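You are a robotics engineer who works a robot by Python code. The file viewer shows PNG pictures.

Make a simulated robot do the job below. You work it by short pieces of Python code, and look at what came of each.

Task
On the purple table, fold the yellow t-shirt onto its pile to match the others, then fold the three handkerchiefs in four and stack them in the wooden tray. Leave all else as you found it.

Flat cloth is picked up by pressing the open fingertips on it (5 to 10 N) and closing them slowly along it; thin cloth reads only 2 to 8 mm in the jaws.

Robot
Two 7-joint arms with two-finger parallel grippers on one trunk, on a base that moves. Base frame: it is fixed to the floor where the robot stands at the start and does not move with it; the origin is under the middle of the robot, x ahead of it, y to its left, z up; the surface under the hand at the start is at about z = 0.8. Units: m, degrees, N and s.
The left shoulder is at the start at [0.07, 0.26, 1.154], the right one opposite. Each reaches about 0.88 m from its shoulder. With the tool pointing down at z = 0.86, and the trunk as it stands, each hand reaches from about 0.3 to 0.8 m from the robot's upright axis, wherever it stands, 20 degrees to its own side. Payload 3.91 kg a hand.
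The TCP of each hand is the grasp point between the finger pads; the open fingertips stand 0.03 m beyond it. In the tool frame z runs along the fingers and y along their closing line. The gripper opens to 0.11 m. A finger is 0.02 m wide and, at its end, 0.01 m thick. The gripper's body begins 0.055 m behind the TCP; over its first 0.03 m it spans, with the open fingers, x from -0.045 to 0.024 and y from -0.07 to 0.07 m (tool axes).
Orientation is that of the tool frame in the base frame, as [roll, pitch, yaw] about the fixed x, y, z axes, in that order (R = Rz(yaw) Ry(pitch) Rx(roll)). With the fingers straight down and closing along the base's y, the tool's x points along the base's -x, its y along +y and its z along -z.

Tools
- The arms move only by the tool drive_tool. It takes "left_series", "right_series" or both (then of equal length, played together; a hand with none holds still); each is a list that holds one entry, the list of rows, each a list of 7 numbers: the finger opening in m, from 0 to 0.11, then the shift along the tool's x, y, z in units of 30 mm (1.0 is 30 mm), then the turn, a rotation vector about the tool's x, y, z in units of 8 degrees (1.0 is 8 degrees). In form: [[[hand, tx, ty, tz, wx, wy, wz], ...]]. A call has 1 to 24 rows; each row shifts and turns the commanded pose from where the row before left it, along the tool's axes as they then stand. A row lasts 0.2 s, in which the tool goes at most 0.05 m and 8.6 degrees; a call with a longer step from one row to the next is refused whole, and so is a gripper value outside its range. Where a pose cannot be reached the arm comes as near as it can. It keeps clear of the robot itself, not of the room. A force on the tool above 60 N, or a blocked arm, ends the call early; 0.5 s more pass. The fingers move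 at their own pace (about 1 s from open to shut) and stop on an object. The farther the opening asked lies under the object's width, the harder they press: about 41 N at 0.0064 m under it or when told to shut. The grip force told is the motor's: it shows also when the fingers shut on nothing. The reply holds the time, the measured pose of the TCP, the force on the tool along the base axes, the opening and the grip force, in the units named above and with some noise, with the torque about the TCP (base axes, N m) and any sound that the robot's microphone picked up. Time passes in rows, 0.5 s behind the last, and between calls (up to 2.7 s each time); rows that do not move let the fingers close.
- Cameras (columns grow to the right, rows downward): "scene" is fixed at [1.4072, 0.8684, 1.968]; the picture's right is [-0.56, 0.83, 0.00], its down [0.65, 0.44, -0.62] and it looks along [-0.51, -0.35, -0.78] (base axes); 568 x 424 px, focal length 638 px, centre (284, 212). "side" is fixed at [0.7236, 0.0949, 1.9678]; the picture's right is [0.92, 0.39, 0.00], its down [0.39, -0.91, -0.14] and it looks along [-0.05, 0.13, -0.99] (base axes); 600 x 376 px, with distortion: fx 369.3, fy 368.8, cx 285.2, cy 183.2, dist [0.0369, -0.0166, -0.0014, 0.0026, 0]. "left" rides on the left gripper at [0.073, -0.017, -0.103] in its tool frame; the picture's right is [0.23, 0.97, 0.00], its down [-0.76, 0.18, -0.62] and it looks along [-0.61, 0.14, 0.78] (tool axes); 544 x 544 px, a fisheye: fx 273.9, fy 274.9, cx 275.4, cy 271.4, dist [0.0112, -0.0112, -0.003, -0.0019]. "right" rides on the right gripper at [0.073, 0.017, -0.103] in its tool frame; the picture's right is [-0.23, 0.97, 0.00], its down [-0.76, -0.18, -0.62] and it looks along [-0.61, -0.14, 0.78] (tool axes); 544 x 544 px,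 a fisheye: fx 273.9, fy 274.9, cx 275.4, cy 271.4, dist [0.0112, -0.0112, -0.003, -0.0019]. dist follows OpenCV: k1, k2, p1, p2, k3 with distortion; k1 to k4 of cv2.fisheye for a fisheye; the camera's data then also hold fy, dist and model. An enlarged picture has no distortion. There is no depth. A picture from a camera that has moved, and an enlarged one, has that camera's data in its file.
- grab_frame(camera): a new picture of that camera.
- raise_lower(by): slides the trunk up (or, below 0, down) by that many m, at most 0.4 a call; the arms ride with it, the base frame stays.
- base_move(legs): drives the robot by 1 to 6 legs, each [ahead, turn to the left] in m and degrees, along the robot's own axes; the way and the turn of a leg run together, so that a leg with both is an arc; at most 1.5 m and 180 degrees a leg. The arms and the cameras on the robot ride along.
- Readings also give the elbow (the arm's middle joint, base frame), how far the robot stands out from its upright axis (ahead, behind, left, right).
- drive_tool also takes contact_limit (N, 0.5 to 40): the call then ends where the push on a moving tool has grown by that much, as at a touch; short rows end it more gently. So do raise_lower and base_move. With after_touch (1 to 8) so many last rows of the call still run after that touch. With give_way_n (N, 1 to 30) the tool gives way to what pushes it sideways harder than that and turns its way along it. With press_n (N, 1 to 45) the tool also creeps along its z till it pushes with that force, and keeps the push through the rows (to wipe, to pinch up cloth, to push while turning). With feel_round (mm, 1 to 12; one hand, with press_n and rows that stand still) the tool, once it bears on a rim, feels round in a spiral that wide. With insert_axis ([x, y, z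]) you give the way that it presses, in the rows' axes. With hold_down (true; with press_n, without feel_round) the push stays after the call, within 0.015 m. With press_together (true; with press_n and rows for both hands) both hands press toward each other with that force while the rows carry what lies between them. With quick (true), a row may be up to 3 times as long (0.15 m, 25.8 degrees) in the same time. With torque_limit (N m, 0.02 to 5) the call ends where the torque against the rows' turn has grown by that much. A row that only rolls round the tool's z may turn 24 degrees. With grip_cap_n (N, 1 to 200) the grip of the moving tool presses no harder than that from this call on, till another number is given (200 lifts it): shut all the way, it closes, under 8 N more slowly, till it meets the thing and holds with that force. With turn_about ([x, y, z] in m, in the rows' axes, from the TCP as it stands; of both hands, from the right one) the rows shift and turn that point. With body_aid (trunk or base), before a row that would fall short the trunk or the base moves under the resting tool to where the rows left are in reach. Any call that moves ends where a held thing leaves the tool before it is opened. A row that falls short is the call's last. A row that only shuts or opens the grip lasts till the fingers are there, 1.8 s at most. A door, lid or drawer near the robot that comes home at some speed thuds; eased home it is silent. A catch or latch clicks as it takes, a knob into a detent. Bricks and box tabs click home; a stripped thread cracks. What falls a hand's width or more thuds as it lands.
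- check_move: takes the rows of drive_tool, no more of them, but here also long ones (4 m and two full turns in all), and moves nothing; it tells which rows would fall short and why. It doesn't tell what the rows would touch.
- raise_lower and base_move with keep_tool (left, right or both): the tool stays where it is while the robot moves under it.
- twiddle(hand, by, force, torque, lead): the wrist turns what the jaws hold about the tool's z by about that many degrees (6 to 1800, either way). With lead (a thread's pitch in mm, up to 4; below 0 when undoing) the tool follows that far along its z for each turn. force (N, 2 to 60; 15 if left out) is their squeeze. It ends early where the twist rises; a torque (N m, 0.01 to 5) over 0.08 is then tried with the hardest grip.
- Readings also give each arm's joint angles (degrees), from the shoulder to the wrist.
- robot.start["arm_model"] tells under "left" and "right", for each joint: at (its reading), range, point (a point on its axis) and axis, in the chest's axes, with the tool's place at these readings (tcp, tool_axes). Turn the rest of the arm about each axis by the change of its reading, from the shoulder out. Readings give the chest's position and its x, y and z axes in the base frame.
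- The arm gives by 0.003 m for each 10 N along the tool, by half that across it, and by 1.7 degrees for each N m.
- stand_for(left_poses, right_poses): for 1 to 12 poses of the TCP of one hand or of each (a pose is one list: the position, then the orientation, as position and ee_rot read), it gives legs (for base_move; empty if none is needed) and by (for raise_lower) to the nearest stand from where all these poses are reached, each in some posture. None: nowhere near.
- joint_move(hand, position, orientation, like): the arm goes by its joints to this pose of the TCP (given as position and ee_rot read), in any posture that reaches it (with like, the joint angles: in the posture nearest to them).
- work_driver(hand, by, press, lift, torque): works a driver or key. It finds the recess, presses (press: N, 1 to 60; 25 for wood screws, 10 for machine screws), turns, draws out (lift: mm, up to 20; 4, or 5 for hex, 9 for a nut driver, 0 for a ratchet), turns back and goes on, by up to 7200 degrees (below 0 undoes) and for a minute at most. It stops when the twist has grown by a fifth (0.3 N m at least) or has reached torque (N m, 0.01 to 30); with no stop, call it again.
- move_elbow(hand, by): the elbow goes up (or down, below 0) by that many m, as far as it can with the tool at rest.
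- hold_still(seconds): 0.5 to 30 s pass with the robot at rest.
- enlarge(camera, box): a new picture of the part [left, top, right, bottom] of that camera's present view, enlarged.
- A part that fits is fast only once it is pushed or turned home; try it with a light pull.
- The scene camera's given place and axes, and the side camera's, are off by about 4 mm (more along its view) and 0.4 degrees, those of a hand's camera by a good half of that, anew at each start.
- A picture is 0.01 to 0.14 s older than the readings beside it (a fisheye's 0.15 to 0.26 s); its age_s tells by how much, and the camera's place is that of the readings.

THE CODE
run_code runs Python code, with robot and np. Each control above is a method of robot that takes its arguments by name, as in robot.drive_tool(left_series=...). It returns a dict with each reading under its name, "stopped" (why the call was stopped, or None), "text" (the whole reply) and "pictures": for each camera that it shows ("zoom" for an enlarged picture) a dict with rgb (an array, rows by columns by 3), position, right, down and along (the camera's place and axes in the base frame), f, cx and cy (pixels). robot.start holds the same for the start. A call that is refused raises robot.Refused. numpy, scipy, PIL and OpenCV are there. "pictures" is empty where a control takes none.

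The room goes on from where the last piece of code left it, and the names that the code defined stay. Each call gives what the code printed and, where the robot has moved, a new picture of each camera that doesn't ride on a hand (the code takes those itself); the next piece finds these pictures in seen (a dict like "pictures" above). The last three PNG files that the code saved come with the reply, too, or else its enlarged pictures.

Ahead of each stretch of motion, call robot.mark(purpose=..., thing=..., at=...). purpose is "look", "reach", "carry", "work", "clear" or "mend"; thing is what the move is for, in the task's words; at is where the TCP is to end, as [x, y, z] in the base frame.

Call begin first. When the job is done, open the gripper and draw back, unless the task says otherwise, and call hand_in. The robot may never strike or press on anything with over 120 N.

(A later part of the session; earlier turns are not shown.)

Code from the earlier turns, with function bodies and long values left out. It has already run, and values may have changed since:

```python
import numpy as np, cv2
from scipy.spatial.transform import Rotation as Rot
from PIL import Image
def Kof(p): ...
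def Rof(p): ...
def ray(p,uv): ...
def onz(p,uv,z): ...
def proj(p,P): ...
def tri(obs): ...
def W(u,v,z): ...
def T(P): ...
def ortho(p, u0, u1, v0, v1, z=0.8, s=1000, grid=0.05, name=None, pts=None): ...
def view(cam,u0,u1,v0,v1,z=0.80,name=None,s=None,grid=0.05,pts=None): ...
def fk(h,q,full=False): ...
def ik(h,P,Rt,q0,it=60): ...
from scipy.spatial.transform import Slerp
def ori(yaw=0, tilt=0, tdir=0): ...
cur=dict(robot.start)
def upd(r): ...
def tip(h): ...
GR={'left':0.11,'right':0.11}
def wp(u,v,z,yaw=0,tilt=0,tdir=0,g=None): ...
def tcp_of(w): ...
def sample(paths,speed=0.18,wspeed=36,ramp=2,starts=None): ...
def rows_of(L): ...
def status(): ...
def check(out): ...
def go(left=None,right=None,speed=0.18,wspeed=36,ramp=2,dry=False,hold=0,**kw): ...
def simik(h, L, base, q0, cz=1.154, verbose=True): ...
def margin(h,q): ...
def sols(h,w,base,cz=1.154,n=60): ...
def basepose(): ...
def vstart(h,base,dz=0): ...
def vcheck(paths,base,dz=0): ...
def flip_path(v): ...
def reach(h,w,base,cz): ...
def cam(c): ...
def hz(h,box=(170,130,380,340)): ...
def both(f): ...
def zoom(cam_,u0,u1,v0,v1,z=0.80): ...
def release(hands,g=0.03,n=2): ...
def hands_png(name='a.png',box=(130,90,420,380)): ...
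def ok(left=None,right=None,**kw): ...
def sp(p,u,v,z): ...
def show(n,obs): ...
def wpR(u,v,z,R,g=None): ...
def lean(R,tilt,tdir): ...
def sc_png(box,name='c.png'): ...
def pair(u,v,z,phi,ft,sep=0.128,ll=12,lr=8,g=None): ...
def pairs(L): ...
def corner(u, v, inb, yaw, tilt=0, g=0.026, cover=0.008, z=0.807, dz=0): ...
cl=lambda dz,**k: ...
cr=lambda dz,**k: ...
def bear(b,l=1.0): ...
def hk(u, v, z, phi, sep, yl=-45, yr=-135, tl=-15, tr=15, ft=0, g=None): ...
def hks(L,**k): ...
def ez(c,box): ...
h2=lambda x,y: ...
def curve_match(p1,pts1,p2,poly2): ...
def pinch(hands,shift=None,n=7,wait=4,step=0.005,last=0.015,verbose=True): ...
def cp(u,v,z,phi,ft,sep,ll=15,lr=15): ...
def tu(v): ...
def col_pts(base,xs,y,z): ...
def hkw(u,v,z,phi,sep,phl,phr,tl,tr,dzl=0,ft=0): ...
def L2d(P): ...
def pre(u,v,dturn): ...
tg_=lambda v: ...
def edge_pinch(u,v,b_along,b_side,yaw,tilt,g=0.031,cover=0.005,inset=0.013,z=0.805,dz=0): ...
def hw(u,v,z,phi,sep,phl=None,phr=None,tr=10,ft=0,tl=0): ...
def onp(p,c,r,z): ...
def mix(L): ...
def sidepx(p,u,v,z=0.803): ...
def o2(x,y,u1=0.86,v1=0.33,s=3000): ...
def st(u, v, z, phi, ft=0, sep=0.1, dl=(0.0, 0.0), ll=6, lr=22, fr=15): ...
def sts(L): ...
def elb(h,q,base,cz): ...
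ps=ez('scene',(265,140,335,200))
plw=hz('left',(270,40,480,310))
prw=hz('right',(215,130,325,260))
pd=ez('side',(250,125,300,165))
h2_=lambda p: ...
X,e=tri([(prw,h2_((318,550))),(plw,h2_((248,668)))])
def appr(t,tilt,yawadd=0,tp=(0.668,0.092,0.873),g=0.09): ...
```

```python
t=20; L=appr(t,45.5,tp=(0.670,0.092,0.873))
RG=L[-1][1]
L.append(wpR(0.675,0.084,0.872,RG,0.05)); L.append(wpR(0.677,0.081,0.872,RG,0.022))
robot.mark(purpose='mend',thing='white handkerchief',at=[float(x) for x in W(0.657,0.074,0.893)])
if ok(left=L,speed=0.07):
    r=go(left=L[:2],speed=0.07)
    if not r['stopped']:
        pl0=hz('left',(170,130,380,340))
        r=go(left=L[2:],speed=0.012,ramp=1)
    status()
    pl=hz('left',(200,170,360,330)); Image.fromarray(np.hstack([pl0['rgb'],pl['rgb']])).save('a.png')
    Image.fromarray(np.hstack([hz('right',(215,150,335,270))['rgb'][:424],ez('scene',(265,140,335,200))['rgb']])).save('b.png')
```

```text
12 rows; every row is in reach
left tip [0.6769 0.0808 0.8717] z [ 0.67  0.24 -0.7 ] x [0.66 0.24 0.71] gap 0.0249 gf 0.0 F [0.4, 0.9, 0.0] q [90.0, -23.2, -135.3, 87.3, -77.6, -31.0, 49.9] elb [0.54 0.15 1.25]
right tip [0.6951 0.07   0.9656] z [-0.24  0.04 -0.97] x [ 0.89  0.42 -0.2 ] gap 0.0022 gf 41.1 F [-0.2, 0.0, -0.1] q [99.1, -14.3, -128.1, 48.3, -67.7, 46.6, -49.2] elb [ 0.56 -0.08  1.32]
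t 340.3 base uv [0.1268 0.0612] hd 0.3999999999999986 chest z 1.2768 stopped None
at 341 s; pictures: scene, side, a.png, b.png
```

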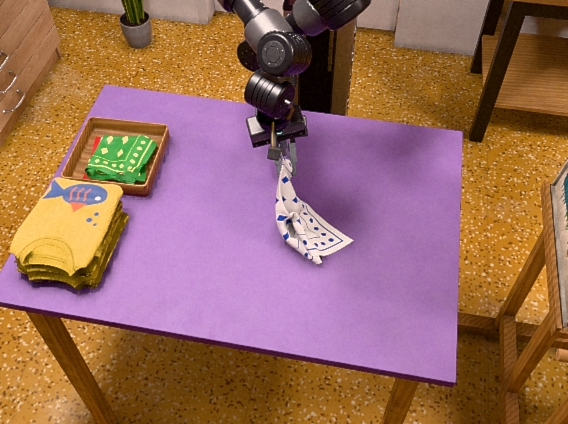

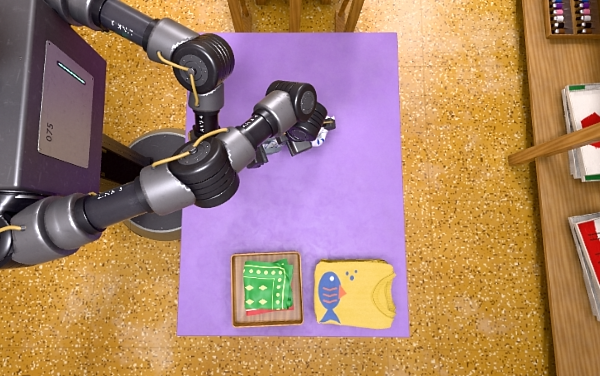

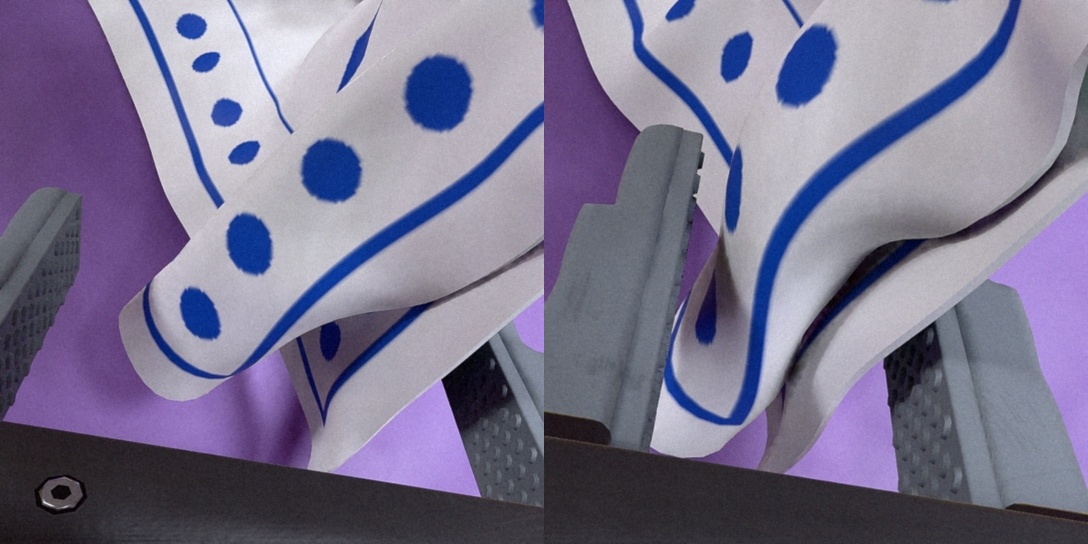

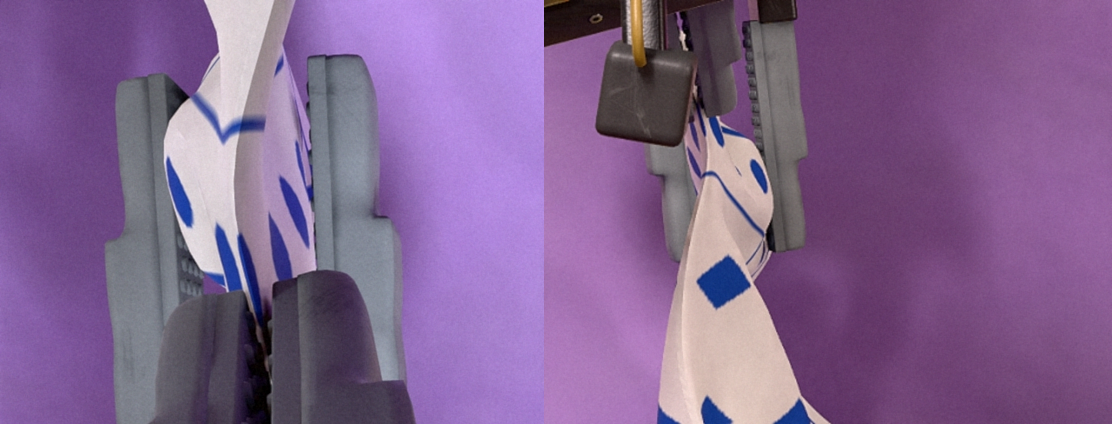

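```python
pd=ez('side',(255,130,290,158)); Image.fromarray(pd['rgb']).resize((1200,752),Image.LANCZOS).save('c.png')
pl=hz('left',(215,150,395,330)); Image.fromarray(pl['rgb']).resize((1088,1088),Image.LANCZOS).save('a.png')
```

```text
at 344 s; pictures: c.png, a.png
```

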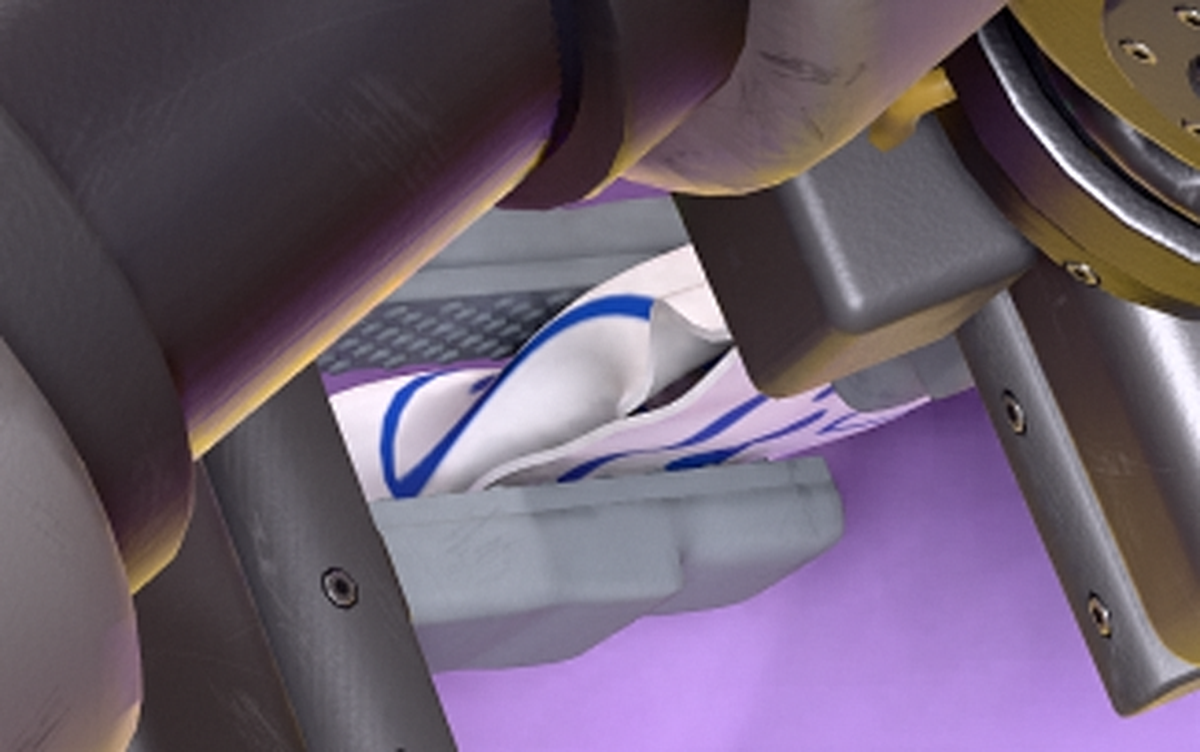

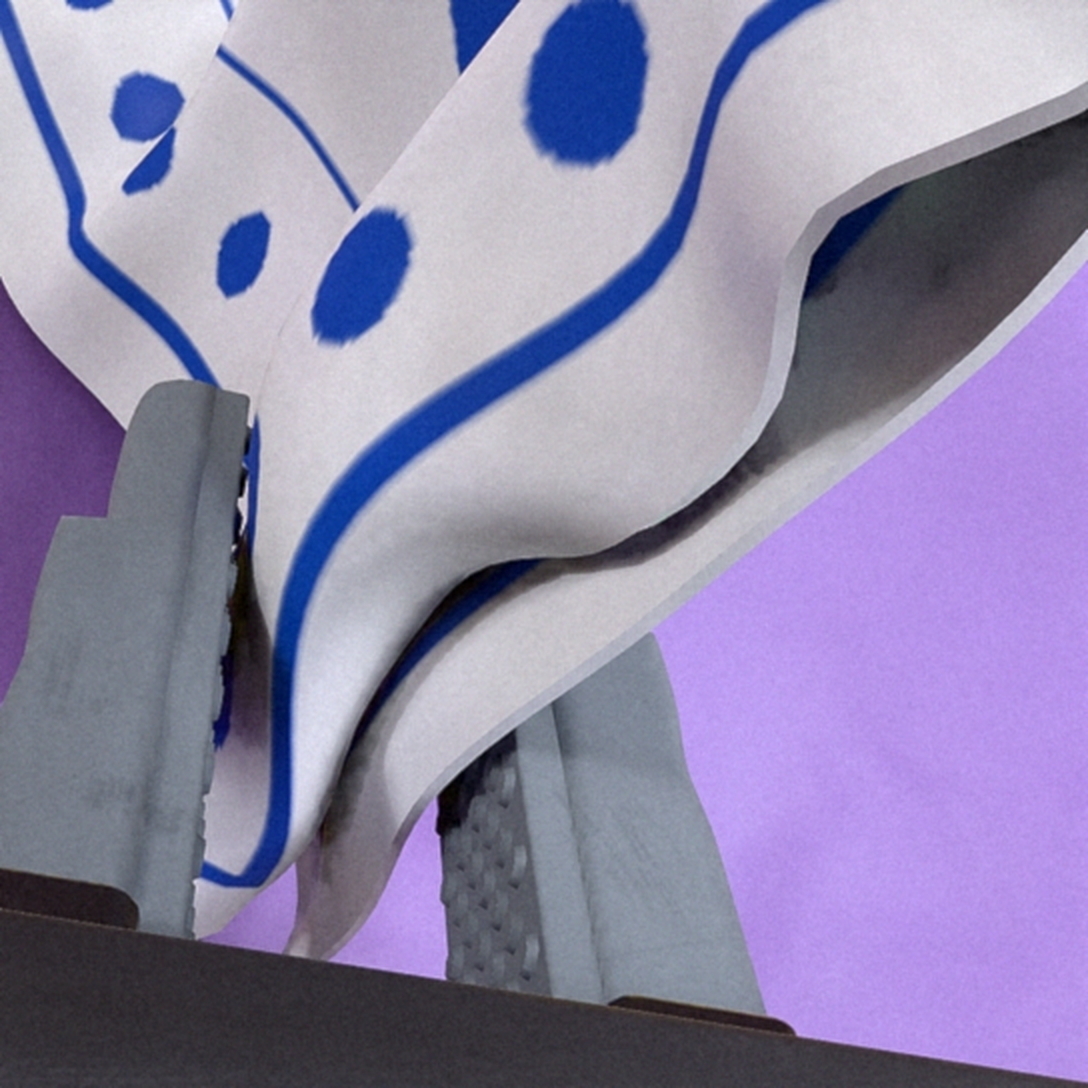

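```python
r=go(left=[wpR(0.680,0.081,0.871,RG,0.013)],speed=0.008,ramp=1)
r=release(['left'],0.0,2); status()
pl=hz('left',(215,150,395,330)); Image.fromarray(np.hstack([pl['rgb'],hz('right',(215,150,335,270))['rgb']])).save('a.png')
print(cur['trunk travel left (down, up)'])
def st(u,v,z,phi,ft=0,sep=0.093,dl=(0.0,0.0),ll=20,lr=25,fr=None):
    c=np.array([u,v,z]); e=bear(phi+90); fr=ft if fr is None else fr
    RL=lean(lean(ori(phi+90),ll,phi-90),ft,phi)
    RR=lean(lean(ori(phi-180),lr,phi+90),fr,phi)
    return (c+e*sep/2+bear(phi)*dl[0]+np.array([0,0,dl[1]]),RL,None),(c-e*sep/2,RR,None)
def tv(u): return -0.346+(u-0.647)*0.044
lay=[(0.585,tv(0.585),1.125,2.5,0,dict(fr=-10)),(0.59,tv(0.59),1.08,2.5,0,dict(fr=-10)),(0.735,tv(0.735),0.94,2.5,-10,dict(fr=-15)),(0.68,tv(0.68),0.93,2.5,10,dict(fr=-5)),(0.625,tv(0.625),0.89,2.5,28,dict(fr=0)),(0.605,tv(0.605),0.845,2.5,35,dict(fr=0))]
PL=sts(lay)
for base in [(0.271,0.003,-44.6),(0.25,0.01,-44.6),(0.25,0.02,-35),(0.22,0.02,-50)]:
  for cz in (1.276,):
    print(base,cz)
    for h in ('left','right'):
        p0,R0=vstart(h,base)
        simik(h,PL[h],base,cur[h+'_joint angles'],cz=cz)
```

```text
left tip [0.6803 0.0805 0.8712] z [ 0.67  0.24 -0.7 ] x [0.66 0.24 0.71] gap 0.0031 gf 40.9 F [0.6, 0.5, 0.7] q [88.9, -22.0, -133.6, 86.1, -78.8, -32.4, 48.0] elb [0.54 0.16 1.25]
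right tip [0.6944 0.0701 0.9654] z [-0.24  0.04 -0.97] x [ 0.89  0.42 -0.2 ] gap 0.0022 gf 40.7 F [-0.3, 0.3, -0.8] q [99.0, -14.2, -127.9, 48.6, -67.8, 46.2, -49.1] elb [ 0.56 -0.08  1.32]
t 353.3 base uv [0.1268 0.0612] hd 0.3999999999999986 chest z 1.2772 stopped None
[-0.787, 0.153]
(0.271, 0.003, -44.6) 1.276
left [ 0.583  -0.3023  1.125 ] [ 123.   10. -101.  124.  -61.    4.  -16.] err 0.000 0.0 elb [ 0.76 -0.06  1.47]
left [ 0.588  -0.3021  1.08  ] [ 117.    9. -105.  125.  -60.   -3.  -16.] err 0.000 0.0 elb [ 0.77 -0.08  1.44]
left [ 0.733  -0.2957  0.94  ] [  97.   29. -115.  105.  -45.   -2.  -56.] err 0.000 0.0 elb [0.86 0.01 1.3 ]
left [ 0.678  -0.2981  0.93  ] [  99.   11. -119.  116.  -59.  -25.  -33.] err 0.000 0.0 elb [ 0.8  -0.09  1.32]
left [ 0.623  -0.3005  0.89  ] [  95.  -16. -127.  112.  -79.  -33.   -5.] err 0.000 0.0 elb [ 0.67 -0.2   1.29]
left [ 0.603  -0.3014  0.845 ] [  86.  -16. -130.  104.  -79.  -39.  -12.] err 0.023 5.6 elb [ 0.67 -0.2   1.23]
right [ 0.587  -0.3952  1.125 ] [ 116.    5. -118.   74.  -73.   58.  -67.] err 0.000 0.0 elb [ 0.38 -0.48  1.43]
right [ 0.592 -0.395  1.08 ] [ 111.    5. -117.   74.  -70.   54.  -66.] err 0.000 0.0 elb [ 0.39 -0.49  1.4 ]
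right [ 0.737  -0.3886  0.94  ] [  94.  -19. -141.   35.  -51.   68.  -62.] err 0.041 7.5 elb [ 0.49 -0.38  1.27]
right [ 0.682 -0.391  0.93 ] [  94.  -11. -134.   44.  -53.   59.  -69.] err 0.000 0.0 elb [ 0.47 -0.42  1.28]
right [ 0.627  -0.3934  0.89  ] [  90.    5. -120.   68.  -53.   35.  -68.] err 0.000 0.0 elb [ 0.4  -0.5   1.26]
right [ 0.607  -0.3943  0.845 ] [  86.    7. -121.   69.  -50.   31.  -69.] err 0.000 0.0 elb [ 0.39 -0.51  1.23]
(0.25, 0.01, -44.6) 1.276
left [ 0.583  -0.3023  1.125 ] [ 123.   11. -104.  121.  -60.    5.  -20.] err 0.000 0.0 elb [ 0.74 -0.05  1.47]
left [ 0.588  -0.3021  1.08  ] [ 118.   11. -107.  122.  -58.   -2.  -21.] err 0.000 0.0 elb [ 0.75 -0.06  1.44]
left [ 0.733  -0.2957  0.94  ] [  98.   28. -117.  101.  -44.    1.  -59.] err 0.000 0.0 elb [0.84 0.01 1.31]
left [ 0.678  -0.2981  0.93  ] [ 100.   12. -120.  113.  -56.  -23.  -38.] err 0.000 0.0 elb [ 0.79 -0.08  1.33]
left [ 0.623  -0.3005  0.89  ] [  95.  -13. -128.  111.  -76.  -33.  -10.] err 0.000 0.0 elb [ 0.67 -0.19  1.29]
left [ 0.603  -0.3014  0.845 ] [  86.  -13. -130.  103.  -76.  -40.  -17.] err 0.023 5.6 elb [ 0.66 -0.18  1.23]
right [ 0.587  -0.3952  1.125 ] [ 116.   -0. -124.   66.  -72.   64.  -71.] err 0.000 0.0 elb [ 0.38 -0.45  1.43]
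right [ 0.592 -0.395  1.08 ] [ 111.    0. -123.   66.  -69.   59.  -70.] err 0.000 0.0 elb [ 0.39 -0.46  1.4 ]
right [ 0.737  -0.3886  0.94  ] [  95.  -16. -139.   38.  -46.   65.  -58.] err 0.055 10.0 elb [ 0.46 -0.39  1.28]
right [ 0.682 -0.391  0.93 ] [  92.  -16. -145.   36.  -42.   69.  -62.] err 0.000 0.0 elb [ 0.46 -0.39  1.27]
right [ 0.627  -0.3934  0.89  ] [  92.    0. -127.   61.  -47.   42.  -66.] err 0.000 0.0 elb [ 0.4  -0.48  1.27]
right [ 0.607  -0.3943  0.845 ] [  88.    2. -128.   63.  -45.   38.  -67.] err 0.000 0.0 elb [ 0.39 -0.48  1.24]
(0.25, 0.02, -35) 1.276
left [ 0.583  -0.3023  1.125 ] [ 121.    1. -103.  109.  -57.    8.  -29.] err 0.000 0.0 elb [ 0.71 -0.01  1.47]
left [ 0.588  -0.3021  1.08  ] [ 116.    0. -106.  110.  -56.    2.  -30.] err 0.000 0.0 elb [ 0.72 -0.03  1.44]
left [ 0.733  -0.2957  0.94  ] [  97.   13. -118.   88.  -42.    9.  -62.] err 0.000 0.0 elb [0.79 0.02 1.31]
left [ 0.678  -0.2981  0.93  ] [ 100.    0. -120.  101.  -52.  -16.  -46.] err 0.000 0.0 elb [ 0.75 -0.04  1.33]
left [ 0.623  -0.3005  0.89  ] [  96.  -21. -127.  100.  -69.  -30.  -24.] err 0.000 0.0 elb [ 0.65 -0.13  1.29]
left [ 0.603  -0.3014  0.845 ] [  81.  -21. -123.   90.  -81.  -43.  -29.] err 0.010 2.3 elb [ 0.64 -0.13  1.2 ]
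right [ 0.587  -0.3952  1.125 ] [ 116.   18. -117.   80.  -75.   54.  -65.] err 0.000 0.0 elb [ 0.38 -0.5   1.42]
right [ 0.592 -0.395  1.08 ] [ 111.   18. -117.   80.  -72.   50.  -63.] err 0.000 0.0 elb [ 0.39 -0.51  1.4 ]
right [ 0.737  -0.3886  0.94  ] [  91.  -10. -135.   29.  -70.   65.  -79.] err 0.039 6.6 elb [ 0.51 -0.37  1.26]
right [ 0.682 -0.391  0.93 ] [  88.    0. -112.   36.  -81.   42.  -91.] err 0.000 0.0 elb [ 0.48 -0.43  1.25]
right [ 0.627  -0.3934  0.89  ] [ 79.  19. -92.  67. -77.  17. -80.] err 0.000 0.0 elb [ 0.4  -0.52  1.21]
right [ 0.607  -0.3943  0.845 ] [ 75.  21. -93.  68. -73.  15. -82.] err 0.000 0.0 elb [ 0.38 -0.52  1.18]
(0.22, 0.02, -50) 1.276
left [ 0.583  -0.3023  1.125 ] [ 124.   19. -108.  123.  -59.    5.  -22.] err 0.000 0.0 elb [ 0.74 -0.04  1.47]
left [ 0.588  -0.3021  1.08  ] [ 119.   19. -111.  124.  -58.   -2.  -23.] err 0.000 0.0 elb [ 0.75 -0.06  1.44]
left [ 0.733  -0.2957  0.94  ] [  99.   36. -120.  100.  -43.    3.  -61.] err 0.000 0.0 elb [0.82 0.02 1.31]
left [ 0.678  -0.2981  0.93  ] [ 101.   21. -123.  114.  -55.  -23.  -41.] err 0.000 0.0 elb [ 0.78 -0.07  1.33]
left [ 0.623  -0.3005  0.89  ] [  95.   -4. -129.  113.  -75.  -35.  -11.] err 0.000 0.0 elb [ 0.66 -0.19  1.29]
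left [ 0.603  -0.3014  0.845 ] [  88.  -15. -135.  105.  -81.  -37.   -3.] err 0.000 0.0 elb [ 0.61 -0.22  1.24]
right [ 0.587  -0.3952  1.125 ] [ 116.  -18. -145.   47.  -56.   86.  -70.] err 0.000 0.0 elb [ 0.38 -0.37  1.41]
right [ 0.592 -0.395  1.08 ] [ 110.  -18. -144.   45.  -55.   82.  -70.] err 0.000 0.0 elb [ 0.39 -0.38  1.38]
right [ 0.737  -0.3886  0.94  ] [  95.  -18. -144.   39.  -26.   67.  -43.] err 0.088 15.0 elb [ 0.4  -0.39  1.28]
right [ 0.682 -0.391  0.93 ] [  94.  -18. -144.   38.  -31.   65.  -53.] err 0.034 5.8 elb [ 0.4  -0.39  1.27]
right [ 0.627  -0.3934  0.89  ] [  90.  -16. -145.   39.  -32.   62.  -59.] err 0.000 0.0 elb [ 0.39 -0.4   1.25]
right [ 0.607  -0.3943  0.845 ] [  86.  -14. -145.   41.  -31.   57.  -60.] err 0.000 0.0 elb [ 0.38 -0.41  1.22]
at 353 s; pictures: scene, side, a.png
```

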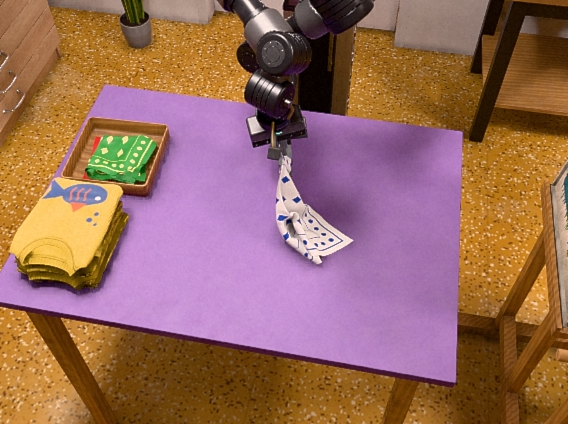

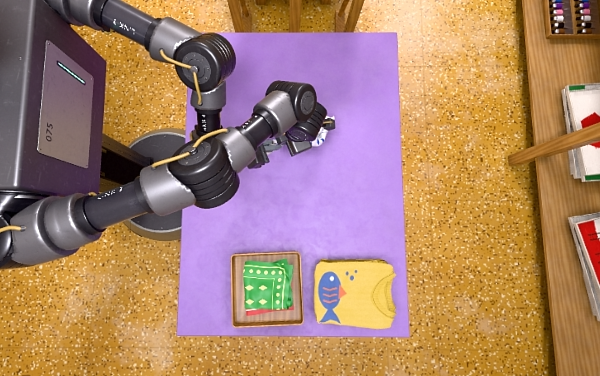

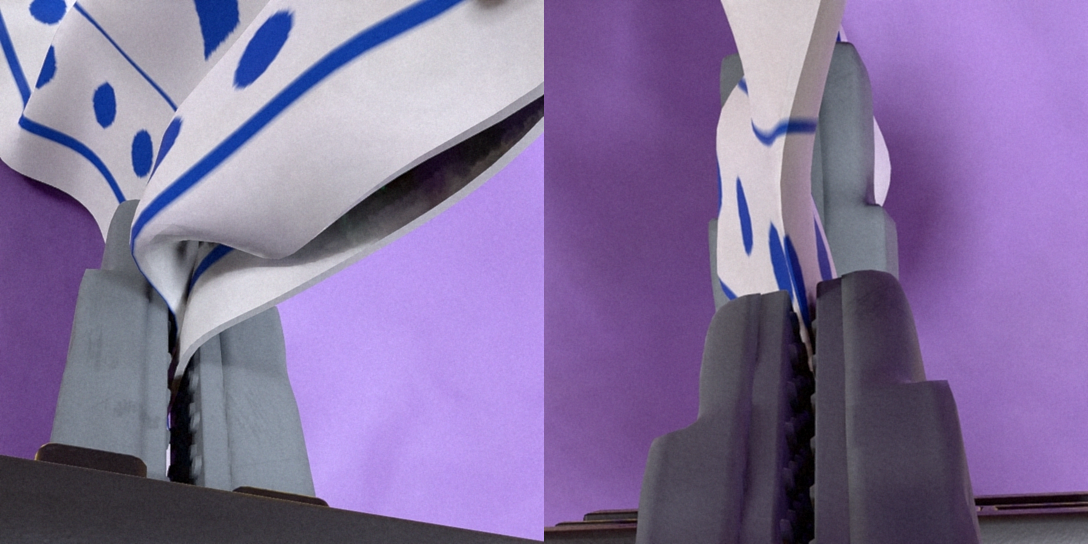

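```python
lay=[(0.585,tv(0.585),1.125,2.5,0,dict(fr=-8)),(0.59,tv(0.59),1.08,2.5,0,dict(fr=-8)),(0.735,tv(0.735),0.94,2.5,-5,dict(fr=-3)),(0.68,tv(0.68),0.93,2.5,10,dict(fr=0)),(0.625,tv(0.625),0.89,2.5,26,dict(fr=0)),(0.605,tv(0.605),0.845,2.5,35,dict(fr=0)),(0.585,tv(0.585),0.87,2.5,30,dict(fr=0))]
PL=sts(lay)
def marg(h,L,base,cz,q0):
    Rb=Rot.from_euler('z',base[2],degrees=True).as_matrix(); o=np.array([base[0],base[1],cz]); q=np.array(q0,float); E=[];M=[]
    for w in L:
        q,e,ea=ik(h,Rb.T@(w[0]-0.03*w[1][:,2]-o),Rb.T@w[1],q); E.append(e+ea*0.003); M.append(margin(h,q).min())
    return np.round(E,3),np.round(M)
for bu in (0.24,0.28):
  for bv in (0.0,-0.05,-0.10):
    for hd in (-25,-35,-45):
        base=(bu,bv,hd); out=[marg(h,PL[h],base,1.276,cur[h+'_joint angles']) for h in ('left','right')]
        print(base,[(float(o[0].max()),float(o[1].min())) for o in out])
```

```text
(0.24, 0.0, -25) [(0.019, 2.0), (0.0, 9.0)]
(0.24, 0.0, -35) [(0.026, 4.0), (0.0, 4.0)]
(0.24, 0.0, -45) [(0.002, 2.0), (0.04, 3.0)]
(0.24, -0.05, -25) [(0.025, 3.0), (0.0, 11.0)]
(0.24, -0.05, -35) [(0.046, 2.0), (0.0, 12.0)]
(0.24, -0.05, -45) [(0.017, 3.0), (0.029, 3.0)]
(0.24, -0.1, -25) [(0.044, 2.0), (0.0, 13.0)]
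(0.24, -0.1, -35) [(0.047, 3.0), (0.0, 12.0)]
(0.24, -0.1, -45) [(0.034, 2.0), (0.029, 3.0)]
(0.28, 0.0, -25) [(0.058, 3.0), (0.0, 8.0)]
(0.28, 0.0, -35) [(0.044, 3.0), (0.0, 10.0)]
(0.28, 0.0, -45) [(0.049, 5.0), (0.007, 2.0)]
(0.28, -0.05, -25) [(0.043, 2.0), (0.0, 11.0)]
(0.28, -0.05, -35) [(0.048, 3.0), (0.0, 12.0)]
(0.28, -0.05, -45) [(0.049, 5.0), (0.0, 2.0)]
(0.28, -0.1, -25) [(0.066, 6.0), (0.0, 14.0)]
(0.28, -0.1, -35) [(0.058, 3.0), (0.0, 14.0)]
(0.28, -0.1, -45) [(0.054, 2.0), (0.0, 2.0)]
at 353 s; pictures: none, as the robot has not moved
```

```python
layv=[(tu(-0.28),-0.28,1.125,-87.5,0,dict(fr=-8)),(tu(-0.285),-0.285,1.08,-87.5,0,dict(fr=-8)),(tu(-0.43),-0.43,0.94,-87.5,-5,dict(fr=-3)),(tu(-0.38),-0.38,0.93,-87.5,10,dict(fr=0)),(tu(-0.325),-0.325,0.89,-87.5,26,dict(fr=0)),(tu(-0.305),-0.305,0.845,-87.5,35,dict(fr=0)),(tu(-0.28),-0.28,0.87,-87.5,30,dict(fr=0))]
PV=sts(layv)
def arc(a,th):
    b=basepose(); h0=np.radians(b[2]); t=np.radians(th); c=2*a/t*np.sin(t/2)
    return (round(float(b[0]+c*np.cos(h0+t/2)),3),round(float(b[1]+c*np.sin(h0+t/2)),3),round(b[2]+th,1))
ql=np.array(cur['left_joint angles']); qr=np.array(cur['right_joint angles'])
for a in (0.08,0.12,0.16):
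    for th in (-30,-36,-42,-50):
        base=arc(a,th)
        out=[marg(h,PL[h],base,1.276,cur[h+'_joint angles']) for h in ('left','right')]
        outv=[marg('left',PV['left'],base,1.276,[120,10,-105,100,-60,10,-110]),marg('right',PV['right'],base,1.276,[110,10,-115,100,-60,10,40])]
        print(a,th,base,'u:',[(float(o[0].max()),float(o[1].min())) for o in out],'v:',[(float(o[0].max()),float(o[1].min())) for o in outv])
```

```text
0.08 -30 (0.203, 0.041, -29.6) u: [(0.0, 2.0), (0.031, 9.0)] v: [(0.14, 6.0), (0.0, 21.0)]
0.08 -36 (0.202, 0.037, -35.6) u: [(0.0, 3.0), (0.054, 8.0)] v: [(0.09, 3.0), (0.0, 27.0)]
0.08 -42 (0.2, 0.034, -41.6) u: [(0.0, 4.0), (0.072, 5.0)] v: [(0.068, 5.0), (0.0, 28.0)]
0.08 -50 (0.197, 0.029, -49.6) u: [(0.0, 7.0), (0.112, 4.0)] v: [(0.034, 2.0), (0.0, 19.0)]
0.12 -30 (0.242, 0.031, -29.6) u: [(0.019, 3.0), (0.0, 8.0)] v: [(0.115, 4.0), (0.0, 12.0)]
0.12 -36 (0.239, 0.026, -35.6) u: [(0.024, 5.0), (0.015, 7.0)] v: [(0.071, 3.0), (0.0, 18.0)]
0.12 -42 (0.237, 0.02, -41.6) u: [(0.0, 2.0), (0.04, 7.0)] v: [(0.04, 4.0), (0.0, 25.0)]
0.12 -50 (0.232, 0.013, -49.6) u: [(0.0, 3.0), (0.076, 4.0)] v: [(0.003, 2.0), (0.0, 21.0)]
0.16 -30 (0.28, 0.021, -29.6) u: [(0.056, 4.0), (0.0, 8.0)] v: [(0.119, 4.0), (0.0, 3.0)]
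0.16 -36 (0.277, 0.014, -35.6) u: [(0.043, 5.0), (0.0, 10.0)] v: [(0.055, 4.0), (0.0, 10.0)]
0.16 -42 (0.273, 0.006, -41.6) u: [(0.048, 7.0), (0.0, 2.0)] v: [(0.014, 2.0), (0.0, 16.0)]
0.16 -50 (0.268, -0.003, -49.6) u: [(0.017, 2.0), (0.049, 6.0)] v: [(0.0, 2.0), (0.0, 22.0)]
at 353 s; pictures: none, as the robot has not moved
```

```python
def sw(A,beta,el,tl,ridge,lr,sep=0.093):
    A=np.array(A,float); d=bear(beta)*np.cos(np.radians(el))+np.array([0,0,np.sin(np.radians(el))])
    return (A+d*sep,lean(ori(beta),tl,beta+180),None),(A,lean(ori(ridge-180),lr,beta),None)
def sws(L):
    P=[sw(*x) for x in L]; return dict(left=[p[0] for p in P],right=[p[1] for p in P])
P=sws([((0.685,0.085,1.005),172,-55,38,15,16),((0.66,0.095,1.06),130,-25,28,0,23),((0.625,0.105,1.11),88,-6,22,-18,25),((0.60,0.11,1.13),58.5,0,20,-31.5,25)])
print(ok(**P,speed=0.12))
for h in ('left','right'): simik(h,P[h],basepose(),cur[h+'_joint angles'],cz=1.276)
```

```text
22 rows; every row is in reach
True
left [0.6322 0.0924 0.9288] [ 101.   -8. -128.  117.  -65.  -41.   26.] err 0.000 0.0 elb [0.56 0.25 1.33]
left [0.6058 0.1596 1.0207] [ 112.   27. -121.  128.  -42.  -16.  -46.] err 0.000 0.0 elb [0.52 0.47 1.39]
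left [0.6282 0.1974 1.1003] [ 122.   31. -121.  111.  -44.   25.  -97.] err 0.000 0.0 elb [0.49 0.5  1.44]
left [0.6486 0.1893 1.13  ] [ 125.   21. -127.   95.  -46.   45. -130.] err 0.000 0.0 elb [0.5  0.43 1.47]
right [0.685 0.085 1.005] [ 102.  -17. -128.   45.  -73.   52.  -43.] err 0.000 0.0 elb [ 0.55 -0.06  1.33]
right [0.66  0.095 1.06 ] [100.   2. -96.  68. -76.  32. -19.] err 0.000 0.0 elb [ 0.57 -0.18  1.34]
right [0.625 0.105 1.11 ] [ 99.  12. -81.  99. -74.  10.  19.] err 0.000 0.0 elb [ 0.57 -0.25  1.34]
right [0.6  0.11 1.13] [103.   9. -80. 112. -79.  -2.  47.] err 0.000 0.0 elb [ 0.57 -0.23  1.37]
at 354 s; pictures: scene, side
```

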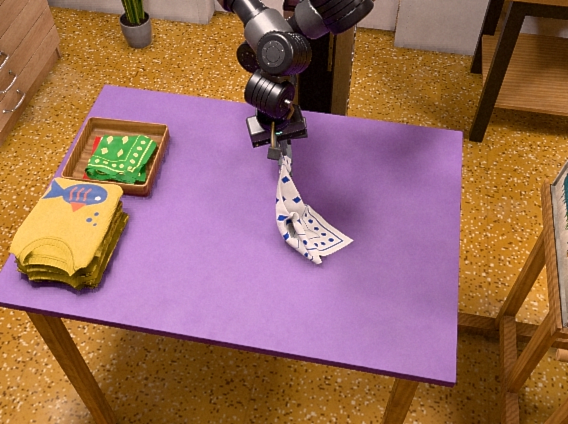

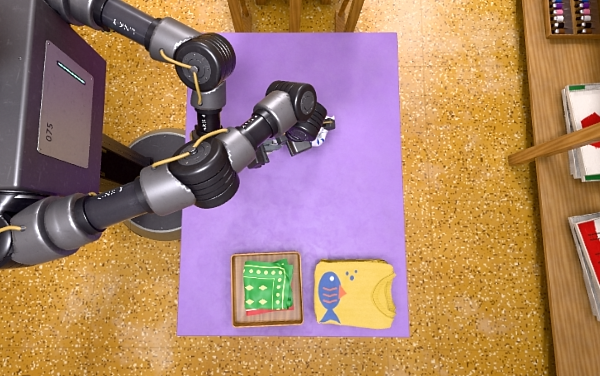

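```python
def boxpts(lo,hi,n=7):
    g=np.stack(np.meshgrid(*[np.linspace(a,b_,n) for a,b_ in zip(lo,hi)]),-1).reshape(-1,3); return g
def boxd(P,lo,hi): return np.linalg.norm(np.maximum(np.maximum(np.array(lo)-P,P-np.array(hi)),0),axis=1).min()
BODY=((-0.047,-0.07,-0.16),(0.026,0.07,-0.085)); FING=((-0.012,-0.018,-0.085),(0.012,0.018,0))
def CAM(h): y=-0.017 if h=='left' else 0.017; return ((0.052,y-0.02,-0.165),(0.098,y+0.02,-0.12))
def clear(a,b_):
    m=9
    for A in (BODY,FING,CAM('left')):
        X=(boxpts(*A)@a[1].T+a[0]-b_[0])@b_[1]
        for B in (BODY,FING,CAM('right')): m=min(m,boxd(X,*B))
    return m
def scan(P,speed=0.12):
    out=sample(P,speed); print('sep',[round(float(np.linalg.norm(a[0]-c[0])),3) for a,c in zip(out['left'],out['right'])]); print('clr',[round(float(clear(a,c)),3) for a,c in zip(out['left'],out['right'])])
scan(P)
```

```text
sep [0.096, 0.095, 0.094, 0.094, 0.094, 0.093, 0.091, 0.09, 0.09, 0.091, 0.092, 0.093, 0.092, 0.092, 0.092, 0.093, 0.093, 0.093, 0.092, 0.092, 0.092, 0.093, 0.093]
clr [0.024, 0.025, 0.027, 0.027, 0.024, 0.02, 0.015, 0.011, 0.008, 0.009, 0.009, 0.01, 0.01, 0.012, 0.014, 0.019, 0.024, 0.026, 0.026, 0.028, 0.029, 0.03, 0.03]
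at 354 s; pictures: none, as the robot has not moved
```

```python
P=sws([((0.685,0.08,1.005),172,-55,44,15,19),((0.66,0.09,1.06),130,-25,35,0,26),((0.625,0.10,1.11),88,-6,24,-18,26),((0.60,0.11,1.13),58.5,0,20,-31.5,25)])
scan(P)
if ok(**P,speed=0.12):
    robot.mark(purpose='carry',thing='white handkerchief',at=[float(x) for x in W(0.645,-0.28,1.15)])
    r=go(**P,speed=0.12); status()
    hands_png('a.png',(100,60,450,410)); sc_png((230,60,440,260))
```

```text
sep [0.096, 0.095, 0.095, 0.094, 0.094, 0.093, 0.091, 0.089, 0.089, 0.091, 0.093, 0.093, 0.092, 0.092, 0.093, 0.094, 0.094, 0.093, 0.091, 0.091, 0.092, 0.092, 0.093]
clr [0.024, 0.027, 0.032, 0.036, 0.039, 0.038, 0.033, 0.029, 0.028, 0.03, 0.033, 0.034, 0.031, 0.029, 0.029, 0.031, 0.033, 0.033, 0.031, 0.03, 0.03, 0.03, 0.03]
22 rows; every row is in reach
left off by [-0.0067 -0.0067 -0.0038]
right off by [0.005  0.0078 0.0058]
left tip [0.6419 0.1826 1.1262] z [-0.18 -0.29 -0.94] x [-0.5  -0.8   0.34] gap 0.0031 gf 40.8 F [-4.7, -25.3, -9.7] q [123.0, 21.6, -121.8, 96.4, -51.3, 42.6, -130.7] elb [0.51 0.44 1.46]
right tip [0.605  0.1178 1.1358] z [ 0.24  0.38 -0.89] x [ 0.85 -0.53 -0.  ] gap 0.0022 gf 41.3 F [5.1, 25.4, 9.4] q [109.5, 9.6, -88.8, 111.9, -68.2, -0.2, 48.6] elb [ 0.56 -0.23  1.4 ]
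t 358.5 base uv [0.1268 0.0612] hd 0.3999999999999986 chest z 1.2766 stopped None
at 359 s; pictures: scene, side, a.png, c.png
```

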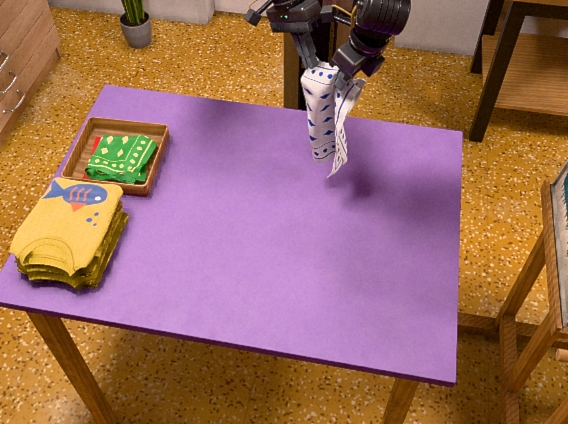

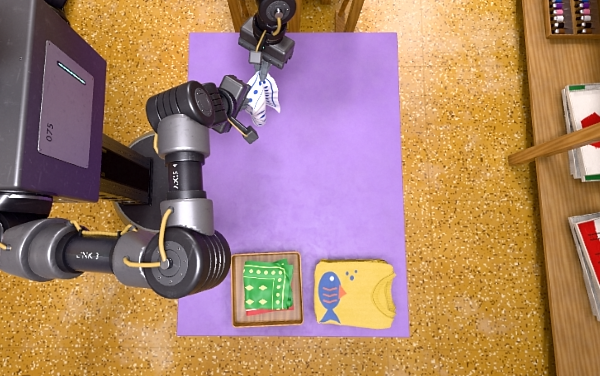

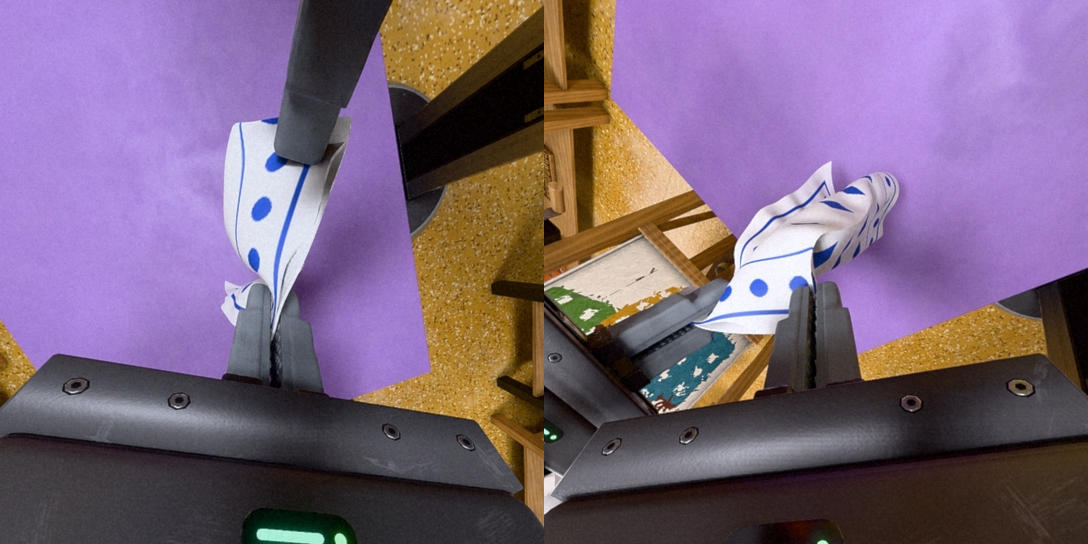

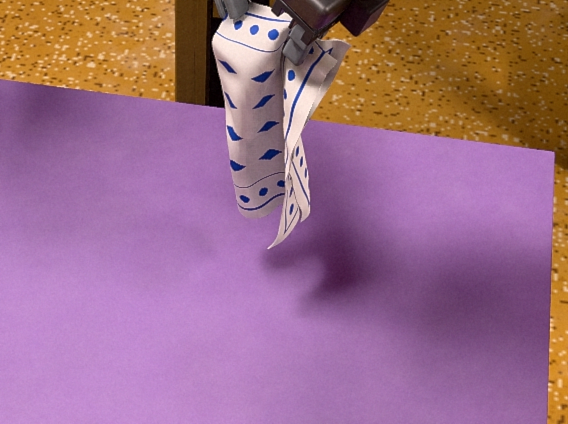

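```python
e=(tip('left')[0]-tip('right')[0]); e/=np.linalg.norm(e)
e=bear(57)*0.94+np.array([0,0,0.34])
def nudge(dl,dr,n=2):
    kw={}
    for h,d in (('left',dl),('right',dr)):
        x=tip(h)[1].T@np.array(d,float)/0.03/n
        kw[h+'_series']=[[[GR[h]]+[float(a) for a in x]+[0,0,0]]*n]
    return upd(robot.drive_tool(**kw))
r=nudge(-e*0.010,e*0.010); status()
ps=ez('scene',(270,45,400,195)); Image.fromarray(ps['rgb']).resize((1136,848),Image.LANCZOS).save('a.png')
Image.fromarray(np.hstack([hz('left',(210,110,370,310))['rgb'],hz('right',(190,130,360,300))['rgb']])).save('b.png')
pd=ez('side',(225,60,305,135)); Image.fromarray(pd['rgb']).resize((1200,752),Image.LANCZOS).save('c.png')
```

```text
left tip [0.6411 0.1813 1.1264] z [-0.18 -0.29 -0.94] x [-0.49 -0.8   0.34] gap 0.0031 gf 41.0 F [-1.4, -4.5, -2.8] q [122.9, 21.7, -121.4, 96.7, -51.4, 42.2, -130.0] elb [0.51 0.44 1.46]
right tip [0.6063 0.1208 1.1345] z [ 0.22  0.36 -0.91] x [ 0.85 -0.52  0.  ] gap 0.0022 gf 41.1 F [1.2, 5.1, 2.4] q [109.9, 8.2, -89.2, 109.6, -69.1, 1.8, 47.4] elb [ 0.55 -0.22  1.41]
t 360.5 base uv [0.1268 0.0612] hd 0.3999999999999986 chest z 1.2766 stopped None
at 361 s; pictures: scene, side, a.png, b.png, c.png
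```

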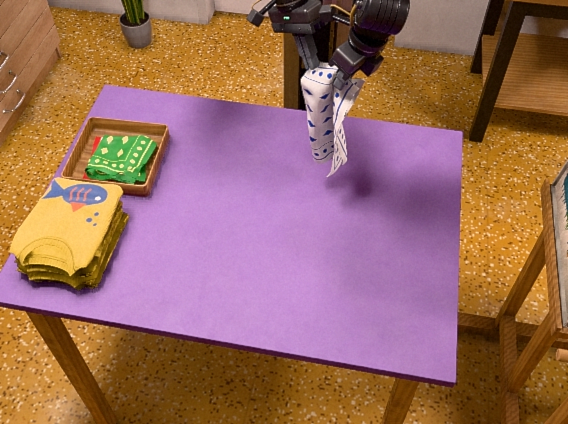

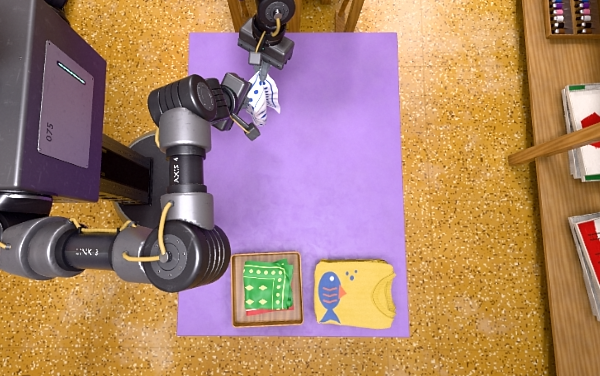

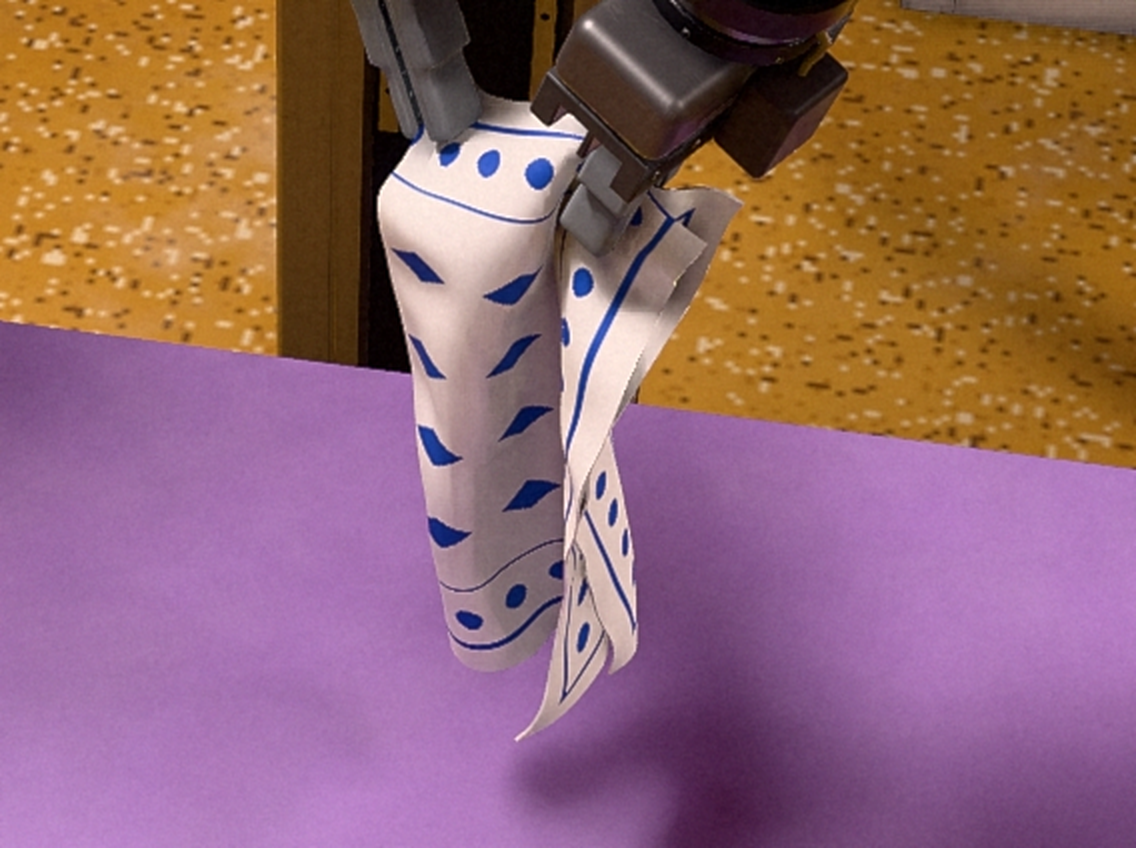

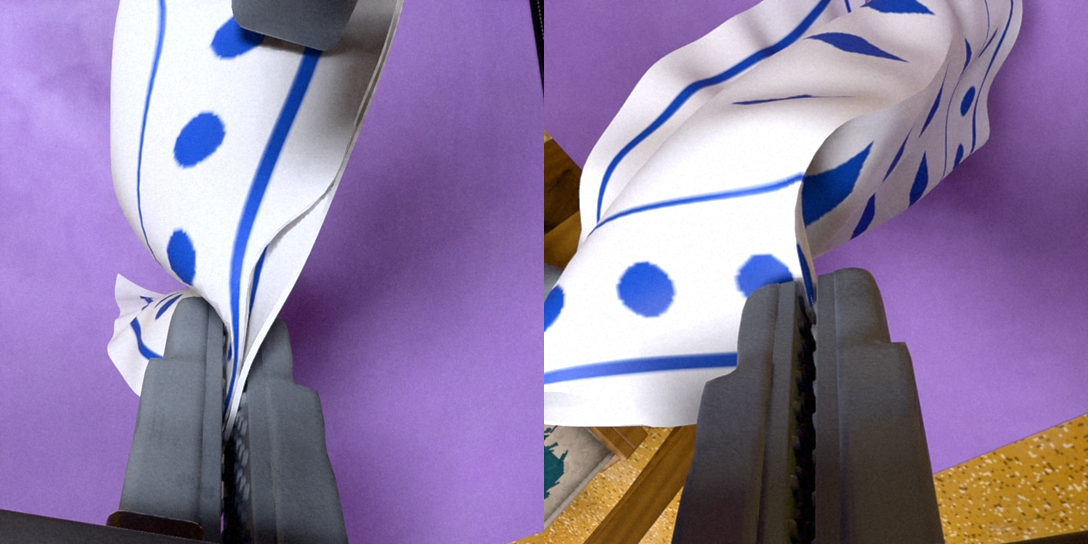

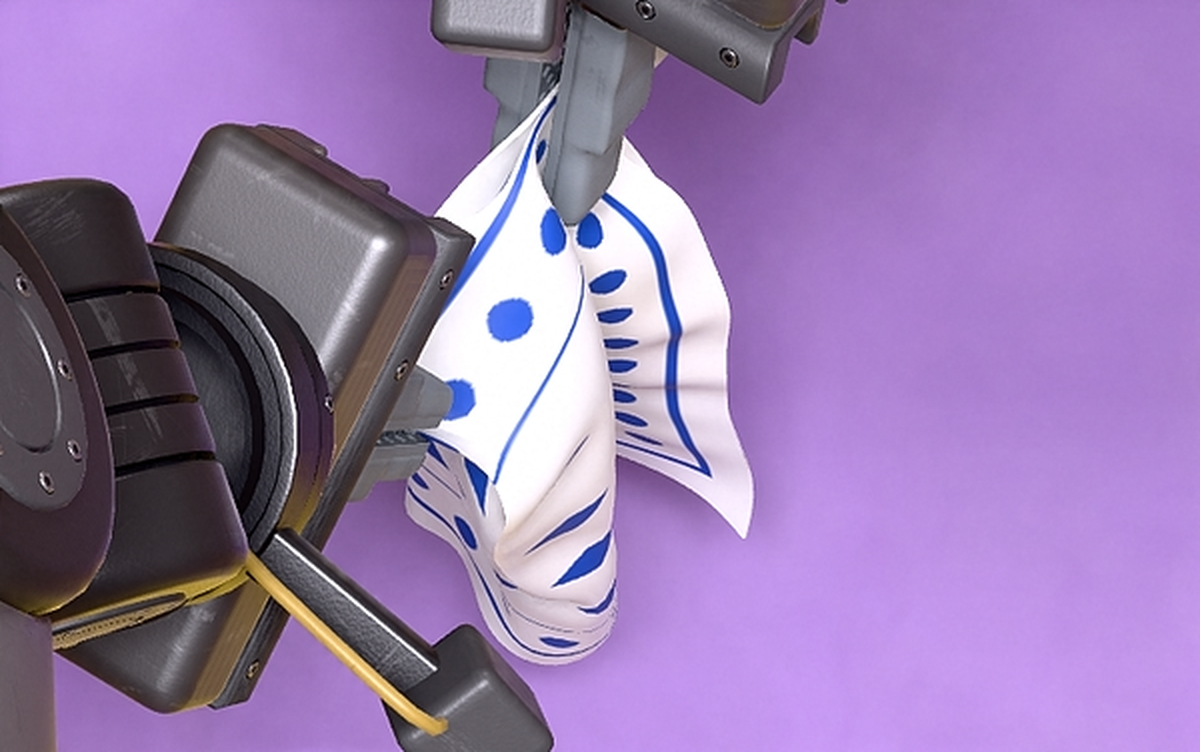

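```python
m=np.radians(23); aL=0.042
QP=np.array([[-0.01,0,0],[0.01,0,0]]); QM=np.array([[0.012,0.013],[0.032,0.013]])
PP=np.array([[0.01,0,0],[0.01,0,-0.02],[0.01,0,-0.038]])
def PM(eL): return np.array([[aL+p[0]*np.sin(m)+p[2]*np.cos(m),eL-p[0]*np.cos(m)+p[2]*np.sin(m)] for p in PP])
def stretch(Lp,Rp,eL):
    X=PP@Lp[1].T+Lp[0]; Y=QP@Rp[1].T+Rp[0]; M=PM(eL)
    return np.array([[np.linalg.norm(X[i]-Y[j])-np.linalg.norm(M[i]-QM[j]) for j in range(2)] for i in range(3)])
from scipy.optimize import brentq
eL=brentq(lambda x:stretch(tip('left'),tip('right'),x).max(),0.05,0.15); print('eL',eL); print(stretch(tip('left'),tip('right'),eL).round(4))
def st2(u,v,z,phi,ft=0,ll=0,lr=40,ry=90,fr=0,slack=0.002,dl=(0.0,-0.012),lyaw=0):
    # (u,v,z): the right tip; ry: how far its jaws are turned from the trailing way into the strip's plane
    A=np.array([u,v,z],float); e=bear(phi+90)
    RL=lean(lean(ori(phi+90+lyaw),ll,phi-90),ft,phi)
    RR=lean(lean(ori(phi-180-ry),lr,phi+90),fr,phi)
    off=np.array([0,0,dl[1]])*np.cos(np.radians(ft))+bear(phi)*(dl[0]-dl[1]*np.sin(np.radians(ft)))
    s=brentq(lambda s:stretch((A+e*s+off,RL),(A,RR),eL).max()+slack,0.03,0.15)
    return (A+e*s+off,RL,None),(A,RR,None)
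for ll,lr,ry,ft,fr in [(0,40,90,0,0),(0,40,75,0,0),(-8,45,80,0,0),(-10,45,80,15,-10),(-15,50,80,15,-10),(-20,55,85,15,-10),(-15,40,70,25,-15)]:
    a,c=st2(0.60,0.115,1.14,-31.5,ft,ll,lr,ry,fr)
    print(ll,lr,ry,ft,fr,'sep',np.linalg.norm(a[0]-c[0]).round(3),'clr',round(clear(a,c),3),end=' '); 
    r=go(left=[a],right=[c],dry=True)
```

```text
eL 0.11711397224869116
[[-0.0397 -0.0341]
 [-0.0193 -0.0175]
 [ 0.     -0.0022]]
0 40 90 0 0 sep 0.077 clr 0.006 15 rows; every row is in reach
0 40 75 0 0 sep 0.078 clr 0.0 13 rows; every row is in reach
-8 45 80 0 0 sep 0.084 clr 0.0 14 rows; every row is in reach
-10 45 80 15 -10 sep 0.085 clr 0.0 15 rows; every row is in reach
-15 50 80 15 -10 sep 0.089 clr 0.0 15 rows; every row is in reach
-20 55 85 15 -10 sep 0.093 clr 0.0 16 rows; every row is in reach
-15 40 70 25 -15 sep 0.089 clr 0.0 14 rows; every row is in reach
at 362 s; pictures: scene, side
```

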